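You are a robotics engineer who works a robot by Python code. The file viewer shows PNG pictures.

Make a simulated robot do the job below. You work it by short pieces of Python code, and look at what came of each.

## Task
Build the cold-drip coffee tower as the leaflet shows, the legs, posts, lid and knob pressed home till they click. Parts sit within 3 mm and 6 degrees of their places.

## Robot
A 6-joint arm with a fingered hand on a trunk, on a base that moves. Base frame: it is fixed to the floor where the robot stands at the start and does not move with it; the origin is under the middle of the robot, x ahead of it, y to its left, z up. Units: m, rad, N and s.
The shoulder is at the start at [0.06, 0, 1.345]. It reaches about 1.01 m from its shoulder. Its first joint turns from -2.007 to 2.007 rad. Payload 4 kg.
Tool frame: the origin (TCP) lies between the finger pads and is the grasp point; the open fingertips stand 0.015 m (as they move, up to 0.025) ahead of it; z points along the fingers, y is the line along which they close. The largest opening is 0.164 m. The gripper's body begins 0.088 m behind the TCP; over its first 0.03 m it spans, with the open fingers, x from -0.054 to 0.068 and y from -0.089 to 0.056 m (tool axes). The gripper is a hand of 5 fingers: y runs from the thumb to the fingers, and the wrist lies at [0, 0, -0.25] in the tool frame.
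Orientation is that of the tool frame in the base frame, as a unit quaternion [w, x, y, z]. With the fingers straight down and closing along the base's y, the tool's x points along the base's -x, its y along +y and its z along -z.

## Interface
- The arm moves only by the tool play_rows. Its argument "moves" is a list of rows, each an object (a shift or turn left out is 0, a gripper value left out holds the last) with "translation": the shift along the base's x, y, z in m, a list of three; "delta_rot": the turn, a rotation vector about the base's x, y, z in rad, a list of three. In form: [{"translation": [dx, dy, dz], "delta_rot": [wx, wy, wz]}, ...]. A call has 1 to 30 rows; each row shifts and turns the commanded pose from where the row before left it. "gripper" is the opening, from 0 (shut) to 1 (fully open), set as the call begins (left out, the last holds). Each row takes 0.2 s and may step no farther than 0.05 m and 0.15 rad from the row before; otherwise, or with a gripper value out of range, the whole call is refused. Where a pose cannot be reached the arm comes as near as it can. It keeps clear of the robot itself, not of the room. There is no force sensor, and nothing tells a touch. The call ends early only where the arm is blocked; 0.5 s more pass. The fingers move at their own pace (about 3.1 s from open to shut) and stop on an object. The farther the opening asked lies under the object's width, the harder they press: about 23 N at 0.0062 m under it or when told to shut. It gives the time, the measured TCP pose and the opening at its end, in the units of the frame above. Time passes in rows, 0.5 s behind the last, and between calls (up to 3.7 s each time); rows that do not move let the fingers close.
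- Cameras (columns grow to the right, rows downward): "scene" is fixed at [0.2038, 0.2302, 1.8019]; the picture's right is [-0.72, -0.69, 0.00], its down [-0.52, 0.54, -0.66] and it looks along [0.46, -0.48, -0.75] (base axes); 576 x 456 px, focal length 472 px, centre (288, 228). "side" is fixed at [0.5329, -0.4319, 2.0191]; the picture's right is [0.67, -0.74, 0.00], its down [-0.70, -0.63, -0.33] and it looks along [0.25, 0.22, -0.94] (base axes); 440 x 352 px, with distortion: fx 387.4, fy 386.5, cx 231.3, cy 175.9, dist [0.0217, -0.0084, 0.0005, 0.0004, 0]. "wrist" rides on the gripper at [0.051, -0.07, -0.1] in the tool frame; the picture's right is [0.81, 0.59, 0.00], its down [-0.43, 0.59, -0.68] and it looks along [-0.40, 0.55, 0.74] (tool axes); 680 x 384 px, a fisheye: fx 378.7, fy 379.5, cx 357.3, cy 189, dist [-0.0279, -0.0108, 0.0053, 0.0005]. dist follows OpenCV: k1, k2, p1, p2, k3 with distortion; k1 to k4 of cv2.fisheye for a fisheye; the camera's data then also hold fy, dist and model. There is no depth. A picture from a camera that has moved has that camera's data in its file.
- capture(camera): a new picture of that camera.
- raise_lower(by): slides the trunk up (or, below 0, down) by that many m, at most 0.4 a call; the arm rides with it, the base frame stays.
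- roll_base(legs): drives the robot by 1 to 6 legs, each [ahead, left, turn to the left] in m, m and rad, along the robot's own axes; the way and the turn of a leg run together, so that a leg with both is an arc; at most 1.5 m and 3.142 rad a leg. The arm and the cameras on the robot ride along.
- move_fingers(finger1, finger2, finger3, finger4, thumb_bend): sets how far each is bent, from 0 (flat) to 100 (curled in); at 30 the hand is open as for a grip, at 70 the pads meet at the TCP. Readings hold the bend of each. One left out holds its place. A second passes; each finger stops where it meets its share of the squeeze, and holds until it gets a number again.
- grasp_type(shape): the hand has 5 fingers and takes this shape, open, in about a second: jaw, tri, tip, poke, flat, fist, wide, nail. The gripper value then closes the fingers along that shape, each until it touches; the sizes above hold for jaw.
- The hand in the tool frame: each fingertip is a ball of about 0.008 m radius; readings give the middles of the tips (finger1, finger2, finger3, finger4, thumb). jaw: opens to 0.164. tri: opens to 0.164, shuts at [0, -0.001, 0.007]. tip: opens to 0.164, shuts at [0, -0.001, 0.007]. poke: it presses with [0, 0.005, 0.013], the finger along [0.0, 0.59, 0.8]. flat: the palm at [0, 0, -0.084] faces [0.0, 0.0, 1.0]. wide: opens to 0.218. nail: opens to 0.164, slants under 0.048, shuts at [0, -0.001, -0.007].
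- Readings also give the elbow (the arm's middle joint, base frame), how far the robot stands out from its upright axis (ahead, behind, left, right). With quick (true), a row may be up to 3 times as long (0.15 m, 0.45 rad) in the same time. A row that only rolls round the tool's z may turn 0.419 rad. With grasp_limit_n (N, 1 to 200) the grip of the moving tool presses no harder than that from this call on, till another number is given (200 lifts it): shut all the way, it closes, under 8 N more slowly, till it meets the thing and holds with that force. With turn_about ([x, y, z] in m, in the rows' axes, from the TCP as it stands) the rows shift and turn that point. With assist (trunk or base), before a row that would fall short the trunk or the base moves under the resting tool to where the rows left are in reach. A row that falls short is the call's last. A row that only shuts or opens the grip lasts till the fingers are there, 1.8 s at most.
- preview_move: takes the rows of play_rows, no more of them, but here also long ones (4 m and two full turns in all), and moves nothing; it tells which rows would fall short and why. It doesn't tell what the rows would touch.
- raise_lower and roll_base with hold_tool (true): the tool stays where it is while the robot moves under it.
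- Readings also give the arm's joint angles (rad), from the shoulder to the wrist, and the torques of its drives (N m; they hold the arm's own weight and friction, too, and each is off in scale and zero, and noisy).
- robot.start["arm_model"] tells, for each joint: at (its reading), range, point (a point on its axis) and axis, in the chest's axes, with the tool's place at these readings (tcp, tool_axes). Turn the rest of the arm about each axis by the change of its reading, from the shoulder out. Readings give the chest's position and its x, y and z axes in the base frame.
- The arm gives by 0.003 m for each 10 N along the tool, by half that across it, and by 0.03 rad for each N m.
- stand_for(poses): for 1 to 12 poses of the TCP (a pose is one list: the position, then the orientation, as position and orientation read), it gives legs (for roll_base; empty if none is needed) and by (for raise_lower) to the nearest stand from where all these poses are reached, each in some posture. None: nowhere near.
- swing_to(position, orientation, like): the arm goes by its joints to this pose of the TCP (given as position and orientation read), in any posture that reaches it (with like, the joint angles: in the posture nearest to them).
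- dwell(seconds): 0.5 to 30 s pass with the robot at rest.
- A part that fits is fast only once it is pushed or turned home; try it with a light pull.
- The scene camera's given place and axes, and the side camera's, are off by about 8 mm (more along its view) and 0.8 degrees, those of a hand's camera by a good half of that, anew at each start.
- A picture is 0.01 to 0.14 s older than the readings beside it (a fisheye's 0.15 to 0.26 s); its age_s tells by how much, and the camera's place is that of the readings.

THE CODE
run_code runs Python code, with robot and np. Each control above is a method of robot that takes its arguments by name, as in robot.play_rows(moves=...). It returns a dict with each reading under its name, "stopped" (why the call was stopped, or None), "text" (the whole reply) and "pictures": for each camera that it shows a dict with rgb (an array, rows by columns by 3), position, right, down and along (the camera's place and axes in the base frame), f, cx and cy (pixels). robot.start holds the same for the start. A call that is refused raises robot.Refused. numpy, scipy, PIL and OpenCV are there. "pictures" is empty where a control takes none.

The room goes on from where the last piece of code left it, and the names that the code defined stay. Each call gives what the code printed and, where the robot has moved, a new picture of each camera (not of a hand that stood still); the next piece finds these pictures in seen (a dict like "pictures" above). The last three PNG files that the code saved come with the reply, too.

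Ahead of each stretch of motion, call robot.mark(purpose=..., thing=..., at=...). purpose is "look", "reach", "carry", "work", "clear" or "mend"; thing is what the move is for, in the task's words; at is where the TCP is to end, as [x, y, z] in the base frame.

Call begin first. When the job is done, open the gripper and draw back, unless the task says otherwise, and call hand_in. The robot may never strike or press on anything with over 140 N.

Request:
begin()

```text
The code runs in /workdir/runs/start0.
time_s: 0.0
position: [0.2847, -0.3887, 1.1786]
orientation: [-0.001, 0.0, 1.0, -0.002]
finger_gap: 0.164
shape: jaw
bend: [30.0, 30.0, 30.0, 30.0, 30.0]
fingertips: [[0.0855, -0.028, 0.0065], [0.0535, 0.0727, 0.0072], [-0.0528, 0.073, 0.0074], [-0.0841, -0.0279, 0.0064], [0.0006, -0.0896, 0.0075]]
joint angles: [1.049, 0.255, 0.0, 2.068, 0.0, 0.819, -2.62]
joint torques: [-0.78, -15.74, -0.24, -8.66, -0.03, 0.0, -0.08]
elbow: [0.1226, -0.1067, 1.6818]
trunk travel left (down, up): [-0.873, 0.117]
robot x, y, heading: [0.0023, 0.0008, -0.001]
stands out: [0.38, 0.308, 0.308, 0.488]
chest position: [0.0, -0.0006, 1.3449]
chest axes: [[1.0, 0.0, -0.0004], [0.0, 1.0, 0.0005], [0.0004, -0.0005, 1.0]]
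at 0 s; pictures: scene, wrist, side
```

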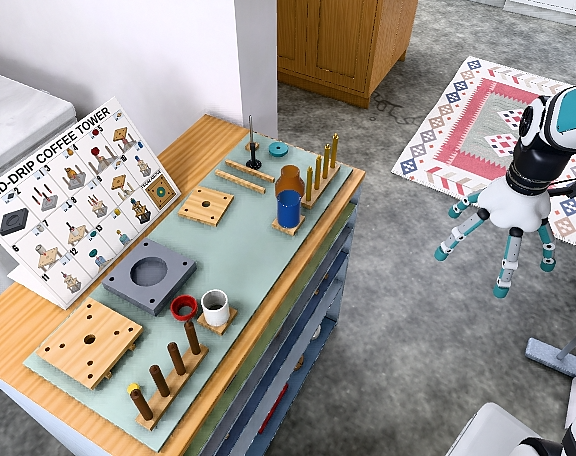

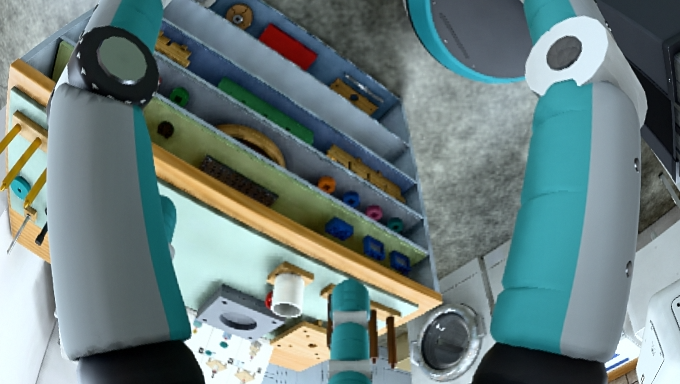

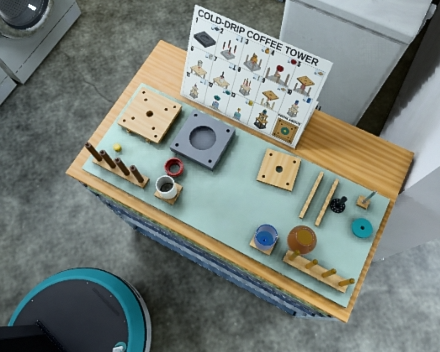

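```python
from PIL import Image
import cv2, os, json
s=robot.start
for k,v in s.items():
    if k!='pictures': print(k, v)
for c,p in s['pictures'].items():
    print(c,{k:(v if k!='rgb' else v.shape) for k,v in p.items()})
def crop(p,x0,y0,x1,y1,sc,name):
    rgb=p['rgb'] if isinstance(p,dict) else p
    im=Image.fromarray(rgb[y0:y1,x0:x1]).resize((int((x1-x0)*sc),int((y1-y0)*sc)),Image.LANCZOS); im.save(name)
P=s['pictures']
crop(P['scene'],0,85,200,315,5,'a.png')
crop(P['side'],175,0,340,155,7,'b.png')
crop(P['scene'],10,100,380,456,3.2,'c.png')
print(os.listdir('.'))
```

```text
stopped None
text time_s: 0.0
position: [0.2847, -0.3887, 1.1786]
orientation: [-0.001, 0.0, 1.0, -0.002]
finger_gap: 0.164
shape: jaw
bend: [30.0, 30.0, 30.0, 30.0, 30.0]
fingertips: [[0.0855, -0.028, 0.0065], [0.0535, 0.0727, 0.0072], [-0.0528, 0.073, 0.0074], [-0.0841, -0.0279, 0.0064], [0.0006, -0.0896, 0.0075]]
joint angles: [1.049, 0.255, 0.0, 2.068, 0.0, 0.819, -2.62]
joint torques: [-0.78, -15.74, -0.24, -8.66, -0.03, 0.0, -0.08]
elbow: [0.1226, -0.1067, 1.6818]
trunk travel left (down, up): [-0.873, 0.117]
robot x, y, heading: [0.0023, 0.0008, -0.001]
stands out: [0.38, 0.308, 0.308, 0.488]
chest position: [0.0, -0.0006, 1.3449]
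chest axes: [[1.0, 0.0, -0.0004], [0.0, 1.0, 0.0005], [0.0004, -0.0005, 1.0]]
time_s 0.0
position [0.2847, -0.3887, 1.1786]
orientation [-0.001, 0.0, 1.0, -0.002]
finger_gap 0.164
shape jaw
bend [30.0, 30.0, 30.0, 30.0, 30.0]
fingertips [[0.0855, -0.028, 0.0065], [0.0535, 0.0727, 0.0072], [-0.0528, 0.073, 0.0074], [-0.0841, -0.0279, 0.0064], [0.0006, -0.0896, 0.0075]]
joint angles [1.049, 0.255, 0.0, 2.068, 0.0, 0.819, -2.62]
joint torques [-0.78, -15.74, -0.24, -8.66, -0.03, 0.0, -0.08]
elbow [0.1226, -0.1067, 1.6818]
trunk travel left (down, up) [-0.873, 0.117]
robot x, y, heading [0.0023, 0.0008, -0.001]
stands out [0.38, 0.308, 0.308, 0.488]
chest position [0.0, -0.0006, 1.3449]
chest axes [[1.0, 0.0, -0.0004], [0.0, 1.0, 0.0005], [0.0004, -0.0005, 1.0]]
arm_model {'at': [1.04964, 0.25482, 0.0, 2.06909, -0.00017, 0.81769, -2.62044], 'range': [[-1.95477, 1.95477], [-0.31416, 2.70526], [0.0, 0.0], [0.03491, 2.56563], [-2.86234, 2.86234], [-1.41372, 1.41372], [-3.00197, 3.00197]], 'point': [[0.0595, 0.0006, -0.0996], [0.0594, 0.0007, 0.0004], [0.0727, -0.0224, 0.1028], [0.1224, -0.109, 0.332], [0.1826, -0.214, 0.272], [0.2826, -0.388, 0.0841], [0.2826, -0.388, 0.0141]], 'axis': [[0.0004, -0.0005, -1.0], [0.8672, 0.4979, 0.0001], [0.0, 0.0, 0.0], [0.8672, 0.4979, 0.0001], [0.3636, -0.633, -0.6834], [0.8672, 0.498, 0.0], [0.0004, -0.0005, -1.0]], 'slides': [False, False, False, False, False, False, False], 'tcp': [0.2827, -0.3881, -0.1659], 'tool_axes': [[-1.0, -0.0001, -0.0004], [-0.0001, 1.0, -0.0005], [0.0004, -0.0005, -1.0]]}
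scene {'position': array([0.2038, 0.2302, 1.8019]), 'right': array([-0.7215, -0.6924,  0.    ]), 'down': array([-0.5187,  0.5405, -0.6625]), 'along': array([ 0.4587, -0.478 , -0.7491]), 'f': 472.1, 'cx': 288.0, 'cy': 228.0, 'age_s': 0.082, 'rgb': (456, 576, 3)}
wrist {'position': array([ 0.2317, -0.4594,  1.2791]), 'right': array([-8.091e-01,  5.875e-01,  4.000e-04]), 'down': array([0.4331, 0.5961, 0.676 ]), 'along': array([ 0.3969,  0.5472, -0.7369]), 'f': 378.7, 'cx': 357.3, 'cy': 189.0, 'fy': 379.5, 'dist': array([-0.0279, -0.0108,  0.0053,  0.0005]), 'model': 'fisheye', 'age_s': 0.253, 'rgb': (384, 680, 3)}
side {'position': array([ 0.5329, -0.4319,  2.0191]), 'right': array([ 0.6672, -0.7449,  0.    ]), 'down': array([-0.7025, -0.6293, -0.3324]), 'along': array([ 0.2476,  0.2218, -0.9431]), 'f': 387.4, 'cx': 231.3, 'cy': 175.9, 'fy': 386.5, 'dist': array([ 0.0217, -0.0084,  0.0005,  0.0004,  0.    ]), 'model': 'radial', 'age_s': 0.113, 'rgb': (352, 440, 3)}
['now.json', '.link', '.new', 'a.png', '.mark', 'c.png', '.shown', 'printed.txt', 'pics', 'b.png']
at 0 s; pictures: a.png, b.png, c.png
```

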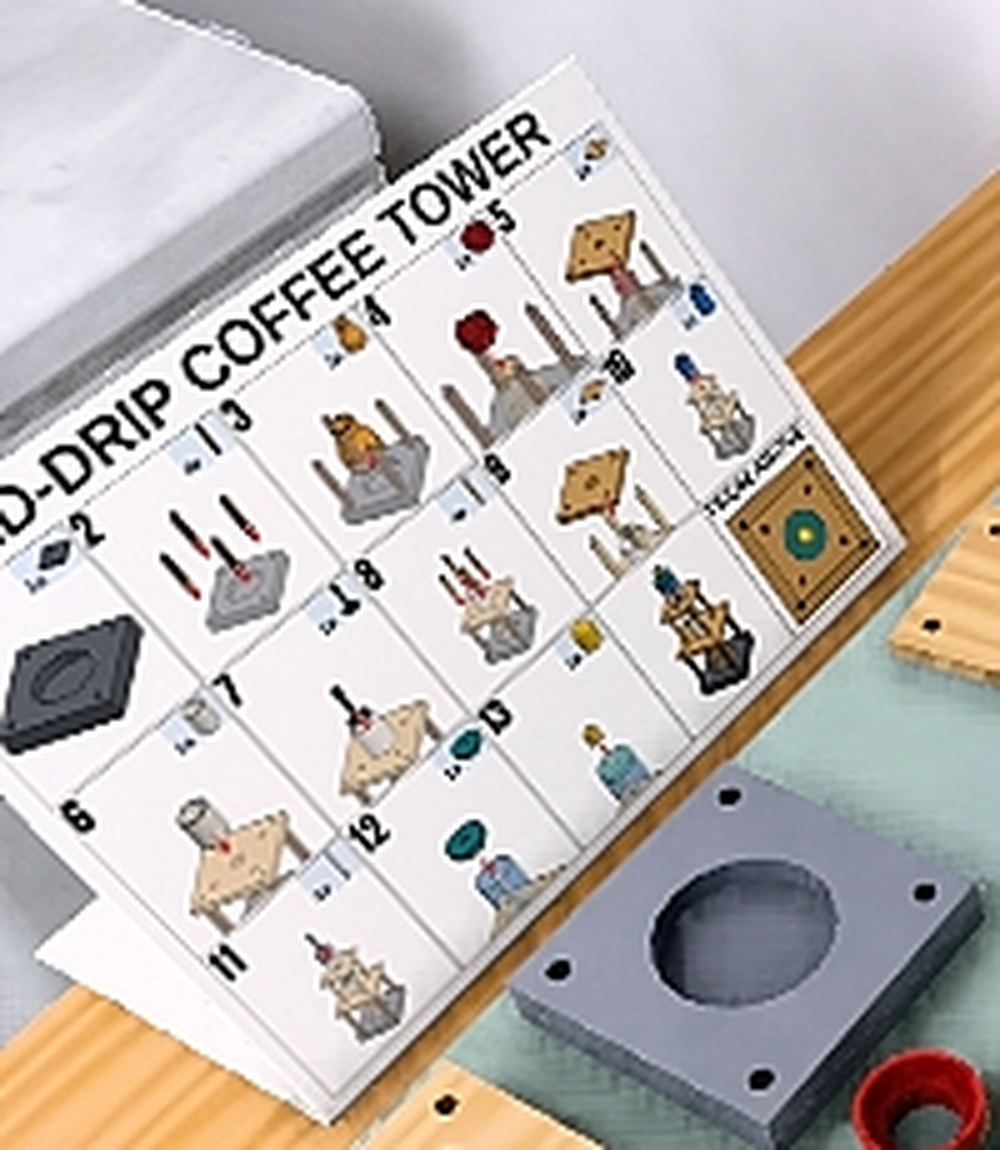

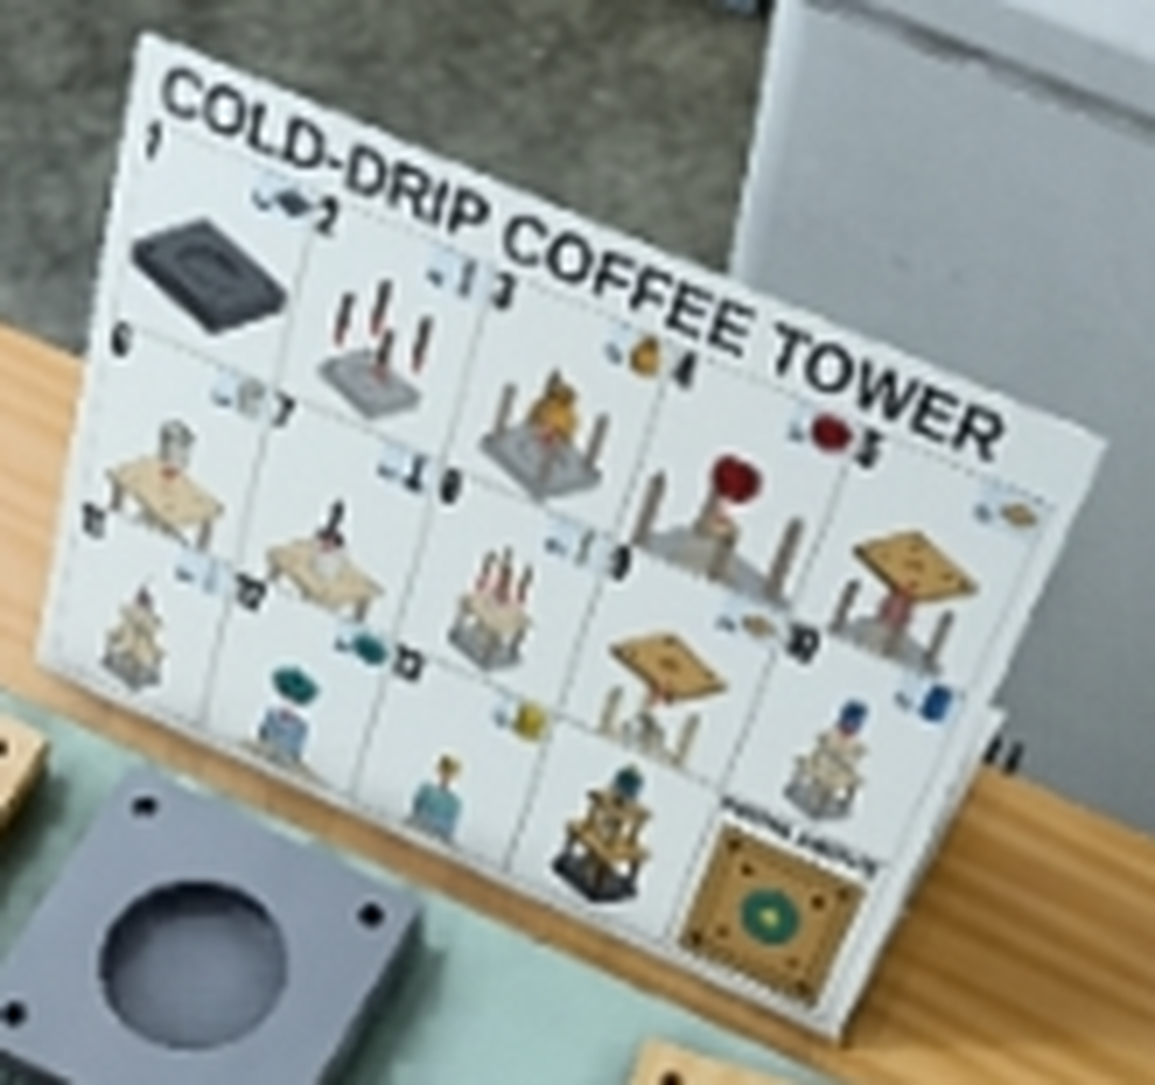

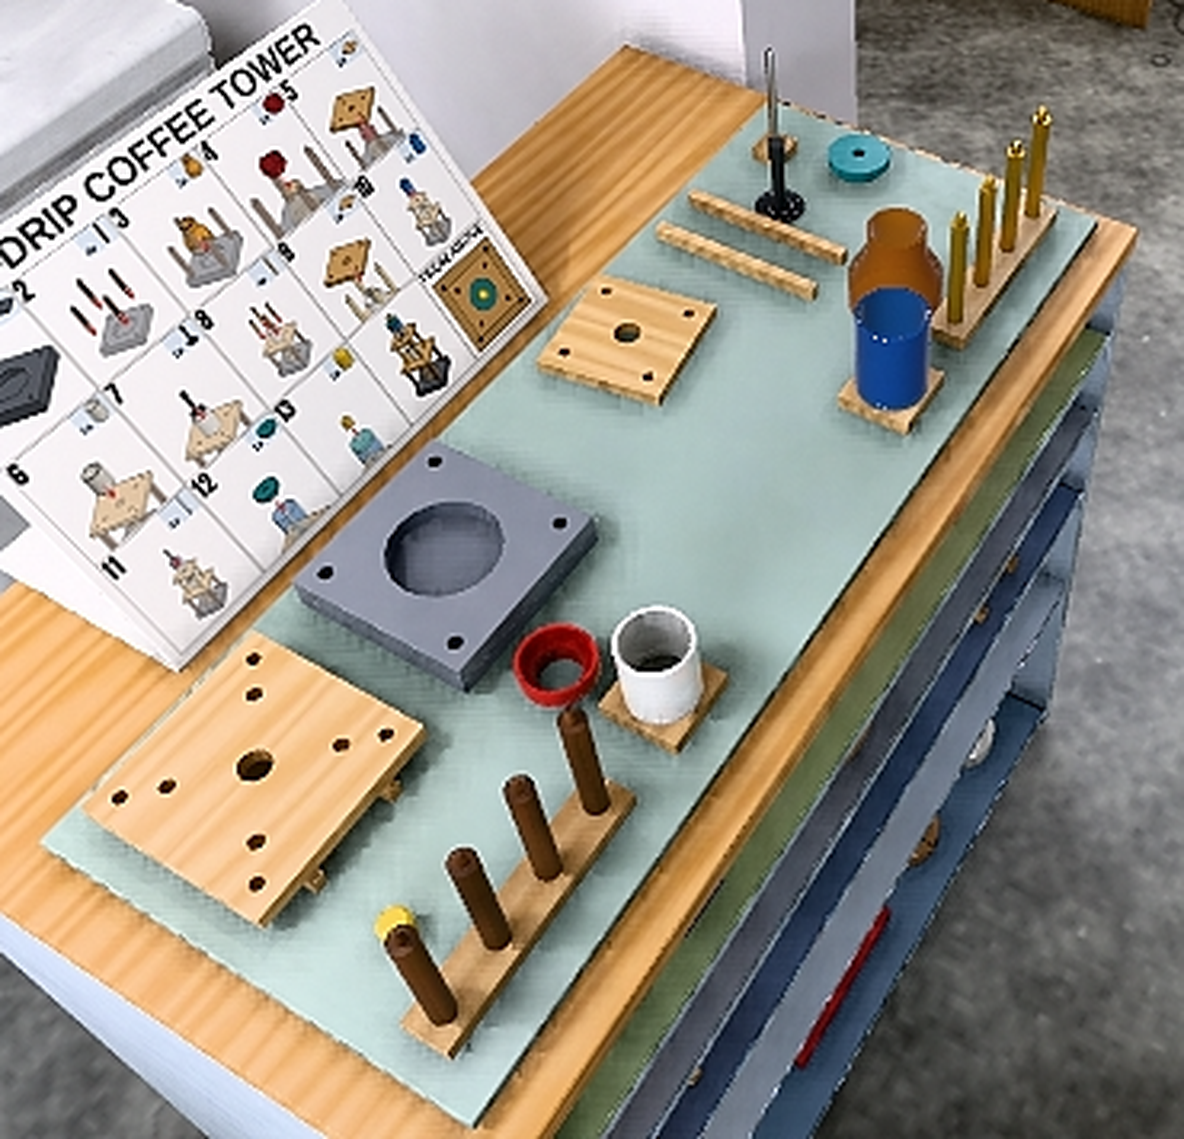

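```python
a=[robot.capture(camera='scene') for i in range(2)]
print(a[0].keys())
A=[x['pictures']['scene']['rgb'].astype(float) for x in a]
print(np.abs(A[0]-A[1]).mean(), np.abs(A[0]-P['scene']['rgb']).mean())
print(os.listdir('pics'))
crop(P['side'],60,70,250,220,6,'a.png')
crop(P['side'],230,135,400,325,6,'b.png')
crop(P['scene'],170,105,370,250,6,'c.png')
```

```text
dict_keys(['stopped', 'text', 'taken', 'pictures'])
0.7877337658382066 0.7890193510396362
['001_scene.png', '000_scene.png', '002_scene.png', '000_wrist.json', '000_scene.json', '001_wrist.json', '001_side.png', '001_side.json', '001_wrist.png', '003_scene.json', '003_scene.png', '000_wrist.png', '002_scene.json', '000_side.json', '001_scene.json', '000_side.png']
at 0 s; pictures: a.png, b.png, c.png
```

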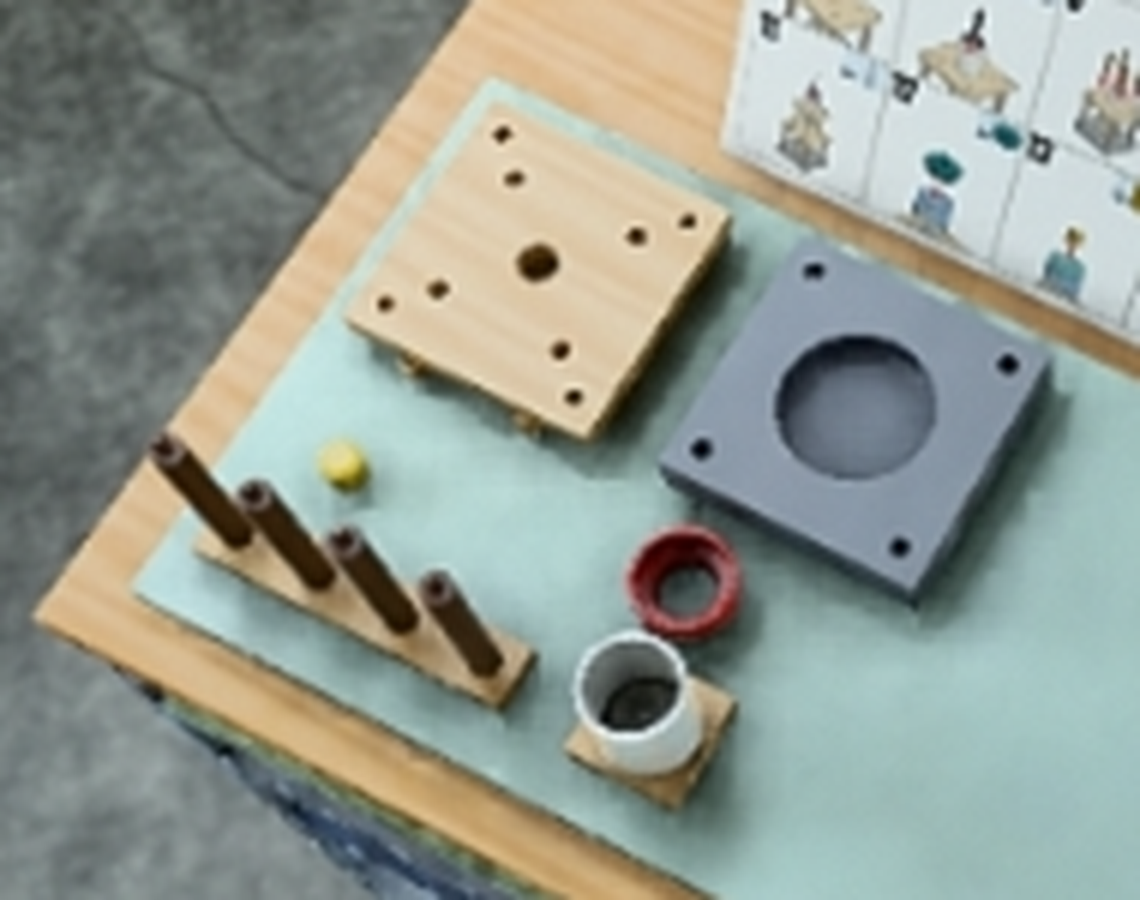

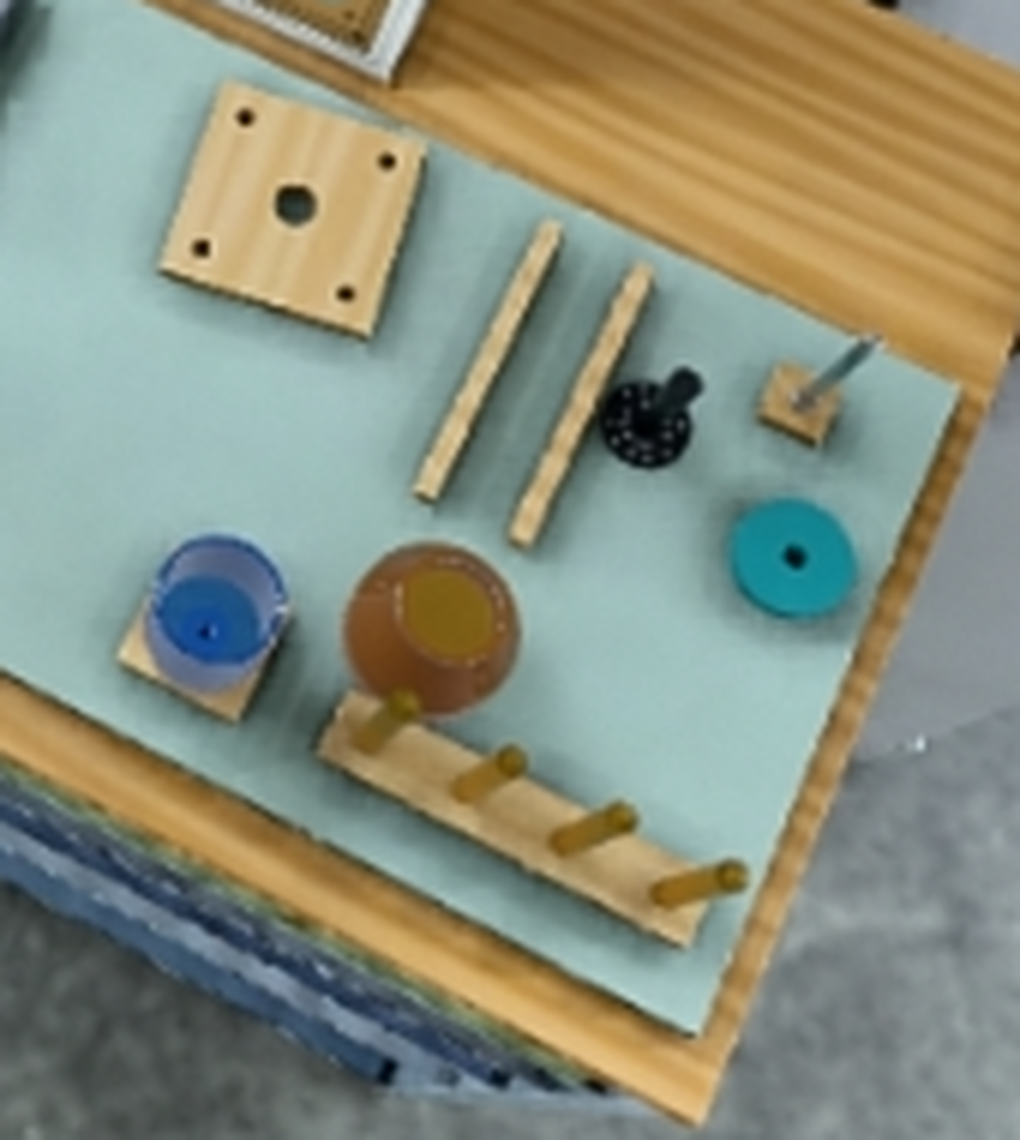

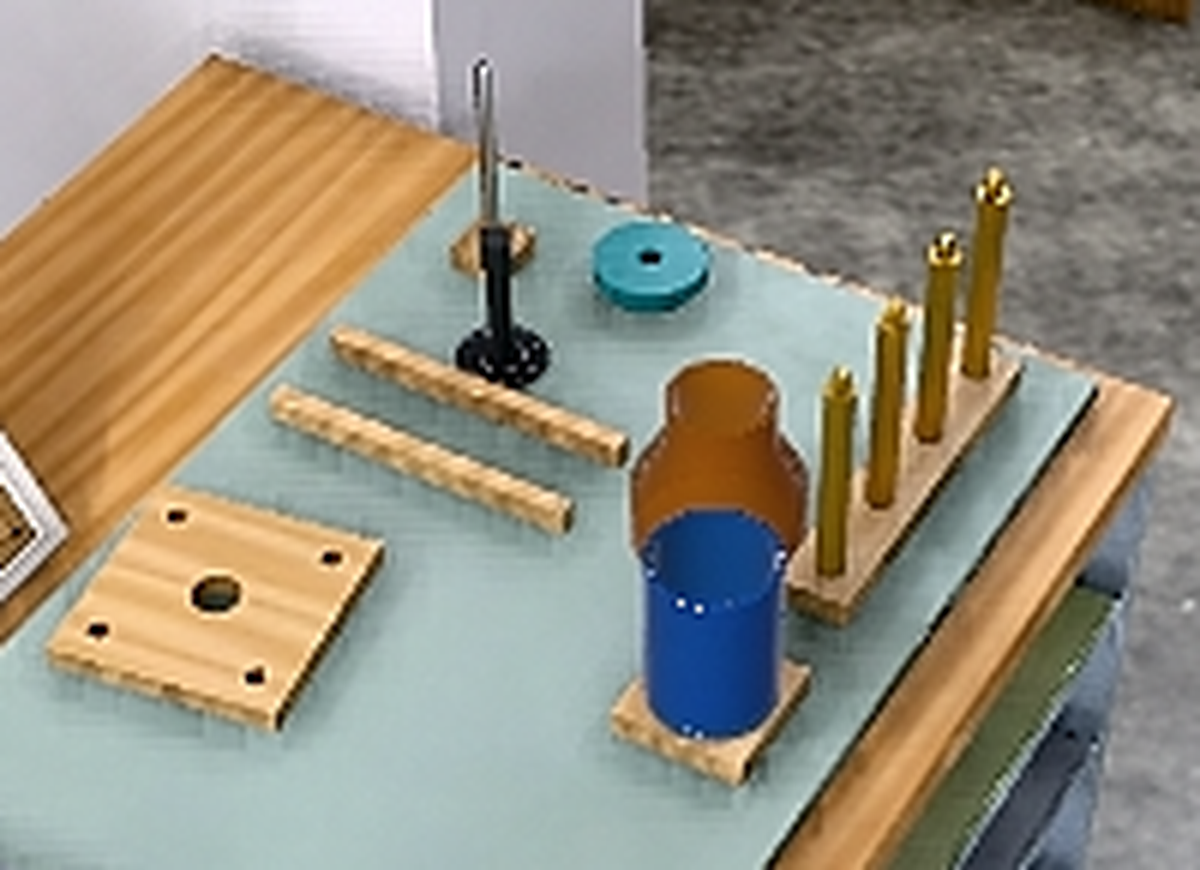

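```python
lib = r'''
import numpy as np, cv2
from PIL import Image, ImageDraw
from scipy.spatial.transform import Rotation as Rot
from scipy.optimize import least_squares
def camR(p): return np.array([p['right'],p['down'],p['along']],float)   # world->cam
def orth(R):
    U,_,Vt=np.linalg.svd(R); return U@Vt
def proj(p,X):
    X=np.atleast_2d(np.array(X,float)); Xc=(X-np.array(p['position']))@camR(p).T
    f=p['f']; fy=p.get('fy',f); m=p.get('model')
    if m=='fisheye':
        r=np.hypot(Xc[:,0],Xc[:,1]); th=np.arctan2(r,Xc[:,2]); k=p['dist']
        td=th*(1+k[0]*th**2+k[1]*th**4+k[2]*th**6+k[3]*th**8); s=td/np.maximum(r,1e-12)
        x=Xc[:,0]*s; y=Xc[:,1]*s
    else:
        x=Xc[:,0]/Xc[:,2]; y=Xc[:,1]/Xc[:,2]
        if m=='radial':
            k1,k2,p1,p2,k3=p['dist']; r2=x*x+y*y; rad=1+k1*r2+k2*r2**2+k3*r2**3
            x,y=x*rad+2*p1*x*y+p2*(r2+2*x*x), y*rad+p1*(r2+2*y*y)+2*p2*x*y
    return np.stack([f*x+p['cx'],fy*y+p['cy']],1)
def ray(p,uv):
    uv=np.atleast_2d(np.array(uv,float)); f=p['f']; fy=p.get('fy',f); m=p.get('model')
    x=(uv[:,0]-p['cx'])/f; y=(uv[:,1]-p['cy'])/fy
    if m=='fisheye':
        td=np.hypot(x,y); th=td.copy(); k=p['dist']
        for i in range(20): th=td/(1+k[0]*th**2+k[1]*th**4+k[2]*th**6+k[3]*th**8)
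        s=np.sin(th)/np.maximum(td,1e-12); d=np.stack([x*s,y*s,np.cos(th)],1)
    else:
        if m=='radial':
            k1,k2,p1,p2,k3=p['dist']; x0,y0=x.copy(),y.copy()
            for i in range(20):
                r2=x*x+y*y; rad=1+k1*r2+k2*r2**2+k3*r2**3
                x,y=(x0-2*p1*x*y-p2*(r2+2*x*x))/rad,(y0-p1*(r2+2*y*y)-2*p2*x*y)/rad
        d=np.stack([x,y,np.ones_like(x)],1); d/=np.linalg.norm(d,axis=1)[:,None]
    return d@camR(p)
def onz(p,uv,z):
    d=ray(p,uv); o=np.array(p['position']); t=(z-o[2])/d[:,2]; return o+d*t[:,None]
def tri(obs):
    A=np.zeros((3,3)); b=np.zeros(3)
    for p,uv in obs:
        d=ray(p,uv)[0]; M=np.eye(3)-np.outer(d,d); A+=M; b+=M@np.array(p['position'])
    X=np.linalg.solve(A,b)
    return X,[np.round(proj(p,X)[0]-np.array(uv),2) for p,uv in obs]
def view(p,x0,y0,x1,y1,sc,name,pts=None,lines=None,grid=10,gamma=1.0,res=Image.BICUBIC):
    # pixel coordinates: centre of pixel i is i (OpenCV)
    rgb=p['rgb'] if isinstance(p,dict) else p
    x0=int(max(0,x0));y0=int(max(0,y0));x1=int(min(rgb.shape[1],x1));y1=int(min(rgb.shape[0],y1))
    a=rgb[y0:y1,x0:x1].astype(float)
    if gamma!=1.0: a=255*(np.clip(a,0,255)/255)**gamma
    im=Image.fromarray(np.clip(a,0,255).astype(np.uint8)).resize((int((x1-x0)*sc),int((y1-y0)*sc)),res)
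    d=ImageDraw.Draw(im); T=lambda u,v:((u-x0+.5)*sc,(v-y0+.5)*sc)
    if grid:
        for u in range((x0//grid+1)*grid,x1,grid):
            X,_=T(u,0); d.line([(X,0),(X,8)],fill=(255,0,255)); d.text((X+2,8),str(u),fill=(255,0,255))
        for v in range((y0//grid+1)*grid,y1,grid):
            _,Y=T(0,v); d.line([(0,Y),(8,Y)],fill=(255,0,255)); d.text((9,Y-5),str(v),fill=(255,0,255))
    if lines is not None:
        for L in lines:
            col=(0,255,0)
            if isinstance(L,tuple): L,col=L
            d.line([T(*q) for q in L],fill=col,width=1)
    if pts is not None:
        for q in pts:
            X,Y=T(q[0],q[1]); d.line([(X-4,Y),(X+4,Y)],fill=(255,0,0)); d.line([(X,Y-4),(X,Y+4)],fill=(255,0,0))
    if name: im.save(name)
    return im
def blob(p,uv,r=4,dark=True,it=3):
    rgb=(p['rgb'] if isinstance(p,dict) else p).astype(float); g=rgb.mean(2)
    u,v=uv
    for i in range(it):
        x0,y0=int(round(u)),int(round(v)); R=int(np.ceil(r))+2
        ys,xs=np.mgrid[y0-R:y0+R+1,x0-R:x0+R+1]; w=g[np.clip(ys,0,g.shape[0]-1),np.clip(xs,0,g.shape[1]-1)]; rr=np.hypot(xs-u,ys-v)
        bg=np.median(w[(rr>r)&(rr<=r+2)]); dlt=(bg-w) if dark else (w-bg)
        dlt=np.clip(dlt-0.15*dlt[rr<=r].max(),0,None)*(rr<=r)
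        u,v=(dlt*xs).sum()/dlt.sum(),(dlt*ys).sum()/dlt.sum()
    return np.array([u,v])
def circ(c,r,n=48):
    t=np.linspace(0,2*np.pi,n+1); return np.array(c)+np.stack([r*np.cos(t),r*np.sin(t),0*t],1)
'''
open('lib.py','w').write(lib); exec(lib)
np.set_printoptions(precision=4,suppress=True,linewidth=160)
def avg(cam,n=8):
    L=[robot.capture(camera=cam)['pictures'][cam] for i in range(n)]
    p=dict(L[-1]); p['rgb']=np.mean([l['rgb'].astype(float) for l in L],0); return p
S0=avg('scene'); D0=avg('side'); W0=avg('wrist',4)
print(robot.capture(camera='side')['text'])
sc=lambda x,y:(10+x/3.2-.5,100+y/3.2-.5)
sc2=lambda x,y:(170+x/6-.5,105+y/6-.5)
d1=lambda x,y:(60+x/6-.5,70+y/6-.5)
d2=lambda x,y:(230+x/6-.5,135+y/6-.5)
H={
'b_fl':(sc(325,572),d1(814,270)),'b_fr':(sc(434,461),d1(1008,364)),'b_nr':(sc(560,523),d1(900,547)),'b_nl':(sc(455,642),d1(701,449)),
'd_fl':(sc(120,797),d1(502,134)),'d_fr':(sc(253,659),d1(687,221)),'d_nr':(sc(386,735),d1(573,397)),'d_nl':(sc(257,883),d1(385,303)),
'e_fl':(sc(167,786),d1(514,178)),'e_fr':(sc(254,694),d1(637,236)),'e_nr':(sc(341,745),d1(561,350)),'e_nl':(sc(256,841),d1(438,289)),
'u_fl':(sc2(98,630),d2(245,117)),'u_fr':(sc2(177,516),d2(387,161)),'u_nr':(sc2(332,557),d2(346,293)),'u_nl':(sc2(255,677),d2(201,247)),
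'lid':(sc2(650,258),d2(795,557))}
OB={}
for k,(a,b) in H.items():
    a=blob(S0,a,4); b=blob(D0,b,3.2); OB[k]=(a,b)
    X,e=tri([(S0,a),(D0,b)]); print(k,a,b,X,e)
```

```text
taken
b_fl [111.3032 278.6023] [195.2392 114.6958] [0.9054 0.0541 0.9316] [array([5.22, 1.84]), array([ 0.17, -3.79])]
b_fr [145.3807 243.8978] [227.5493 130.2786] [ 0.9342 -0.0579  0.9308] [array([5.22, 1.92]), array([ 0.29, -4.12])]
b_nr [184.5226 263.0447] [209.4928 160.7717] [ 0.8212 -0.0867  0.932 ] [array([5.25, 1.78]), array([ 0.43, -4.12])]
b_nl [151.7375 300.4743] [176.4679 144.4008] [0.7924 0.0254 0.9321] [array([5.27, 1.74]), array([ 0.32, -3.8 ])]
d_fl [ 46.9168 348.8389] [143.2797  91.9111] [0.8531 0.2377 0.9281] [array([5.43, 1.65]), array([-0.02, -3.37])]
d_fr [ 88.7185 305.5934] [174.176  106.4715] [0.8825 0.126  0.9278] [array([5.23, 1.75]), array([ 0.1 , -3.58])]
d_nr [130.1459 329.112 ] [155.1485 135.7449] [0.7696 0.0967 0.9286] [array([5.36, 1.71]), array([ 0.26, -3.65])]
d_nl [ 89.769  375.7731] [123.7846 120.1902] [0.7407 0.2082 0.9286] [array([5.36, 1.58]), array([ 0.13, -3.31])]
e_fl [ 61.7006 345.4518] [145.2505  99.301 ] [0.8385 0.2133 0.9279] [array([5.43, 1.67]), array([ 0.02, -3.42])]
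e_fr [ 88.9355 316.5855] [165.6755 108.9332] [0.8581 0.1399 0.9277] [array([5.33, 1.74]), array([ 0.1 , -3.58])]
e_nr [116.1159 332.3562] [153.0024 127.9794] [0.7839 0.1209 0.9287] [array([5.44, 1.73]), array([ 0.21, -3.65])]
e_nl [ 89.5998 362.714 ] [132.5933 117.7999] [0.7652 0.1942 0.928 ] [array([5.29, 1.59]), array([ 0.12, -3.33])]
u_fl [185.8657 209.592 ] [270.4393 154.1114] [ 0.9705 -0.205   0.9112] [array([5.22, 1.93]), array([ 0.44, -4.54])]
u_fr [198.9157 190.5413] [294.0551 161.4457] [ 1.0014 -0.2743  0.9104] [array([5.34, 1.99]), array([ 0.5 , -4.85])]
u_nr [224.8143 197.5178] [287.1358 183.527 ] [ 0.9305 -0.3045  0.9118] [array([5.24, 1.83]), array([ 0.56, -4.79])]
u_nl [212.0529 217.343 ] [263.1013 175.943 ] [ 0.9006 -0.2347  0.9111] [array([5.34, 1.85]), array([ 0.52, -4.66])]
lid [277.8407 147.4431] [362.0181 227.4104] [ 0.9712 -0.5491  0.9153] [array([5.37, 1.71]), array([ 0.65, -5.69])]
at 0 s; pictures: none, as the robot has not moved
```

```python
view(W0,170,240,450,384,4.5,'a.png',grid=20)
view(S0,420,70,576,320,4.5,'b.png',grid=20)
for n,uv in dict(bench_nl=(66,172),bench_nr=(347,322),bench_fl=(160,40),bench_fr=(414,152),mat_nl=(82,169),mat_nr=(346,307),mat_fl=(141.5,82.5),mat_fr=(390,199),leaf_bl=(180,95),leaf_br=(294,148)).items():
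    print(n,onz(D0,uv,0.9))
print(tri([(S0,(114,96)),(D0,(333,62.5))]), tri([(S0,(65.5,310)),(D0,(180,95))]),tri([(S0,(181,194)),(D0,(294.5,148.5))]))
# rectify leaflet
def rect(p,src,W=1500,Hh=1050):
    M=cv2.getPerspectiveTransform(np.float32(src),np.float32([[0,0],[W,0],[W,Hh],[0,Hh]]))
    return cv2.warpPerspective(p['rgb'].astype(np.float32),M,(W,Hh),flags=cv2.INTER_CUBIC)
Xtr=tri([(S0,(114,96)),(D0,(333,62.5))])[0]
br=onz(S0,(181,194),0.905)[0]; bl=onz(S0,(65.5,310),0.905)[0]
d=ray(S0,(114,96))[0]; t=np.linalg.norm(Xtr-S0['position']); tr=S0['position']+d*t; tl=tr+bl-br
src=proj(S0,[tl,tr,br,bl]); print(src,tl,tr,br,bl)
Image.fromarray(np.clip(rect(S0,src),0,255).astype(np.uint8)).save('c.png')
```

```text
bench_nl [[0.4983 0.2172 0.9   ]]
bench_nr [[ 0.7233 -0.6792  0.9   ]]
bench_fl [[1.0359 0.3525 0.9   ]]
bench_fr [[ 1.2656 -0.5398  0.9   ]]
mat_nl [[0.5373 0.1883 0.9   ]]
mat_nr [[ 0.7525 -0.6547  0.9   ]]
mat_fl [[0.8736 0.2762 0.9   ]]
mat_fr [[ 1.0885 -0.5708  0.9   ]]
leaf_bl [[0.9252 0.1471 0.9   ]]
leaf_br [[ 1.0275 -0.2532  0.9   ]]
(array([ 1.1932, -0.2056,  1.1476]), [array([5.16, 2.81]), array([ 0.41, -5.11])]) (array([0.9396, 0.1629, 0.8884]), [array([5.57, 1.83]), array([ 0.04, -3.74])]) (array([ 1.0465, -0.2442,  0.8877]), [array([5.34, 2.04]), array([ 0.45, -4.79])])
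[[-36.0946 202.8191]
 [114.0171  95.9885]
 [181.0133 193.9943]
 [ 65.5187 310.0016]] [1.0933 0.2017 1.1552] [ 1.2012 -0.1987  1.1552] [ 1.0472 -0.2301  0.905 ] [0.9393 0.1702 0.905 ]
at 0 s; pictures: a.png, b.png, c.png
```

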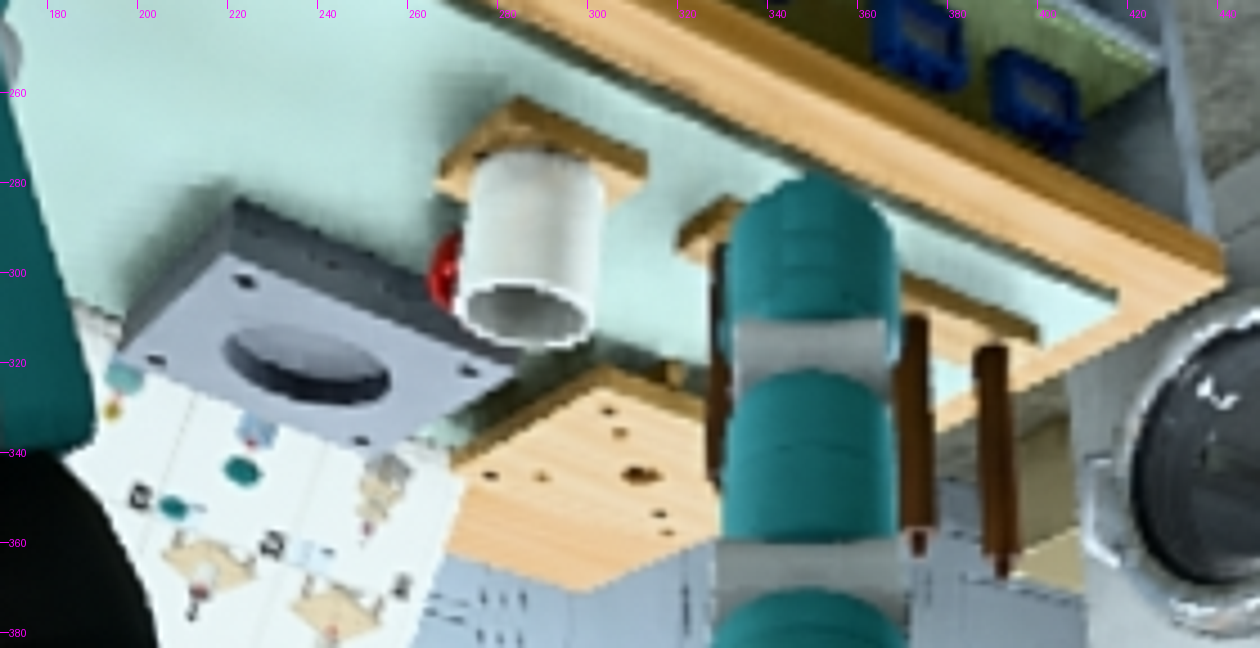

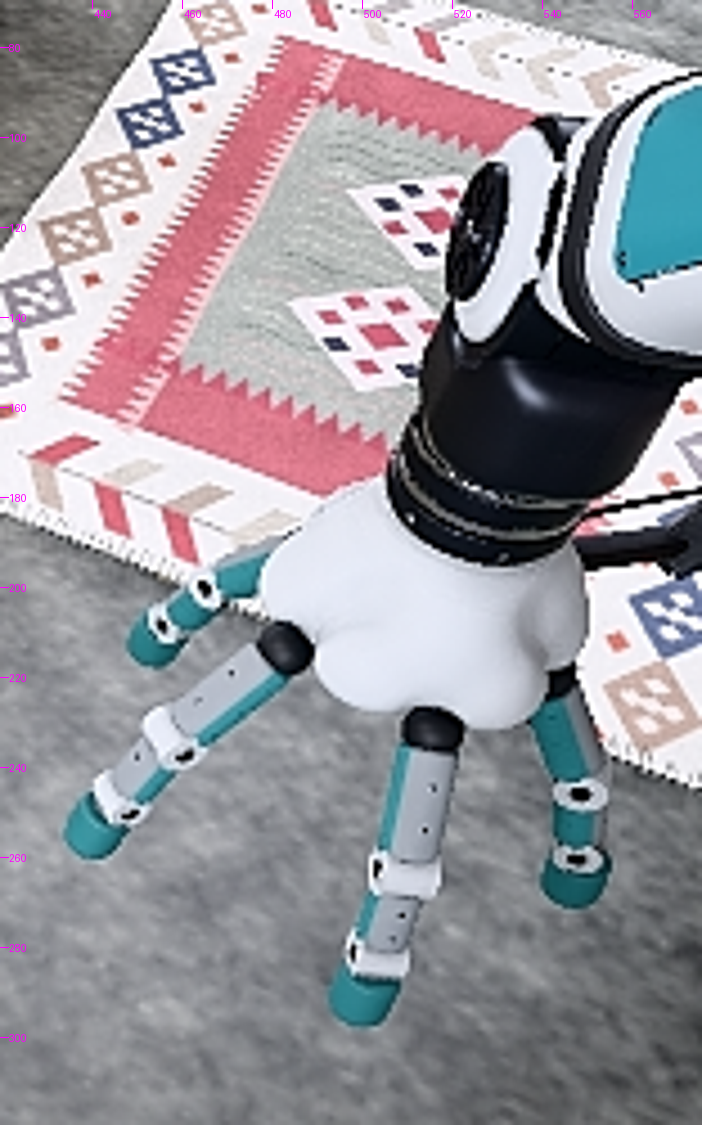

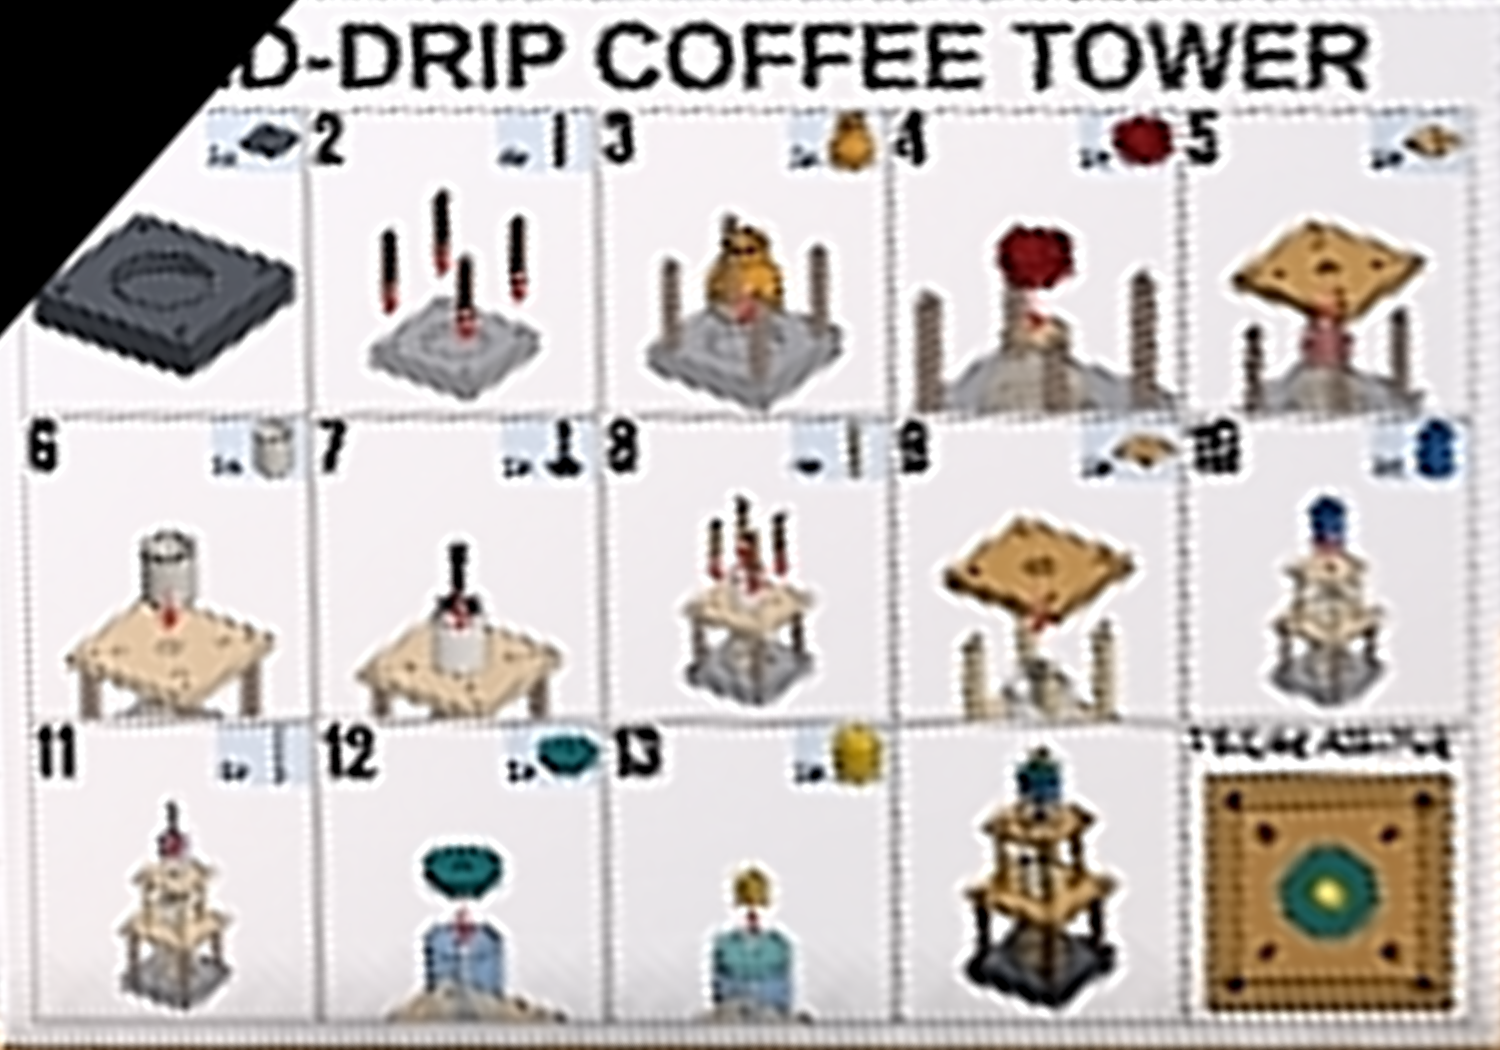

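```python
lib2=r'''
a54=np.radians(54)
MPOS=np.array([0.0866*np.cos(a54),-0.0866*np.sin(a54),-0.1])
_al=np.array([-np.cos(a54)*0.6762,np.sin(a54)*0.6762,0.7367]); _al/=np.linalg.norm(_al)
_ri=np.array([np.sin(a54),np.cos(a54),0]); MROT=np.array([_ri,np.cross(_al,_ri),_al])  # tool->cam
def tool_of(p):
    R=orth(camR(p)).T@MROT   # tool->world
    return np.array(p['position'])-R@MPOS,R
def corr(p,x):
    q=dict(p); R=orth(camR(p)); q['position']=np.array(p['position'])+R.T@x[:3]
    R2=Rot.from_rotvec(x[3:6]).as_matrix()@R; q['right'],q['down'],q['along']=R2; return q
def q2R(q): return Rot.from_quat([q[1],q[2],q[3],q[0]]).as_matrix()
def R2q(R):
    q=Rot.from_matrix(R).as_quat(); return [q[3],q[0],q[1],q[2]]
def Rz(a): return Rot.from_rotvec([0,0,a]).as_matrix()
RDOWN=np.diag([-1.,1,-1])
def sq(c,yaw,h):
    # fl, fr, nr, nl
    return np.array(c)+(Rz(yaw)@np.array([[h,h,0],[h,-h,0],[-h,-h,0],[-h,h,0]]).T).T
'''
open('lib2.py','w').write(lib2); exec(lib2)
t0,R0=tool_of(W0); print(t0,R0)
tips=np.array(robot.start['fingertips']); TW=t0+tips@R0.T
print(proj(S0,TW)); print(proj(W0,TW))
w=lambda x,y:(170+x/4.5-.5,240+y/4.5-.5)
WO={'b_nr':w(245,281),'b_fr':w(155,360),'b_nl':w(469,371),'b_fl':w(362,441),'d_nr':w(609,411),'e_nr':w(621,433),'d_fr':w(490,475),'e_fr':w(542,476),'e_fl':w(660,514),'d_fl':w(668,533)}
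WO={k:blob(W0,v,2.6) for k,v in WO.items()}
view(W0,170,240,450,384,4.5,'a.png',grid=20,pts=list(WO.values()))
view(S0,430,190,576,310,8,'b.png',grid=10,pts=proj(S0,TW))
view(W0,0,0,680,384,2,'c.png',grid=50,pts=proj(W0,TW))
```

```text
[ 0.2825 -0.3893  1.1791] [[-1.     -0.0003 -0.0005]
 [-0.0003  1.      0.    ]
 [ 0.0005  0.     -1.    ]]
[[563.0953 270.734 ]
 [516.4475 296.9138]
 [456.646  260.086 ]
 [470.525  218.3469]
 [530.2435 224.5276]]
[[537.4904 -23.1531]
 [546.315  214.2586]
 [357.6688 295.7724]
 [170.2552 214.8243]
 [180.0523 -23.9669]]
at 0 s; pictures: a.png, b.png, c.png
```

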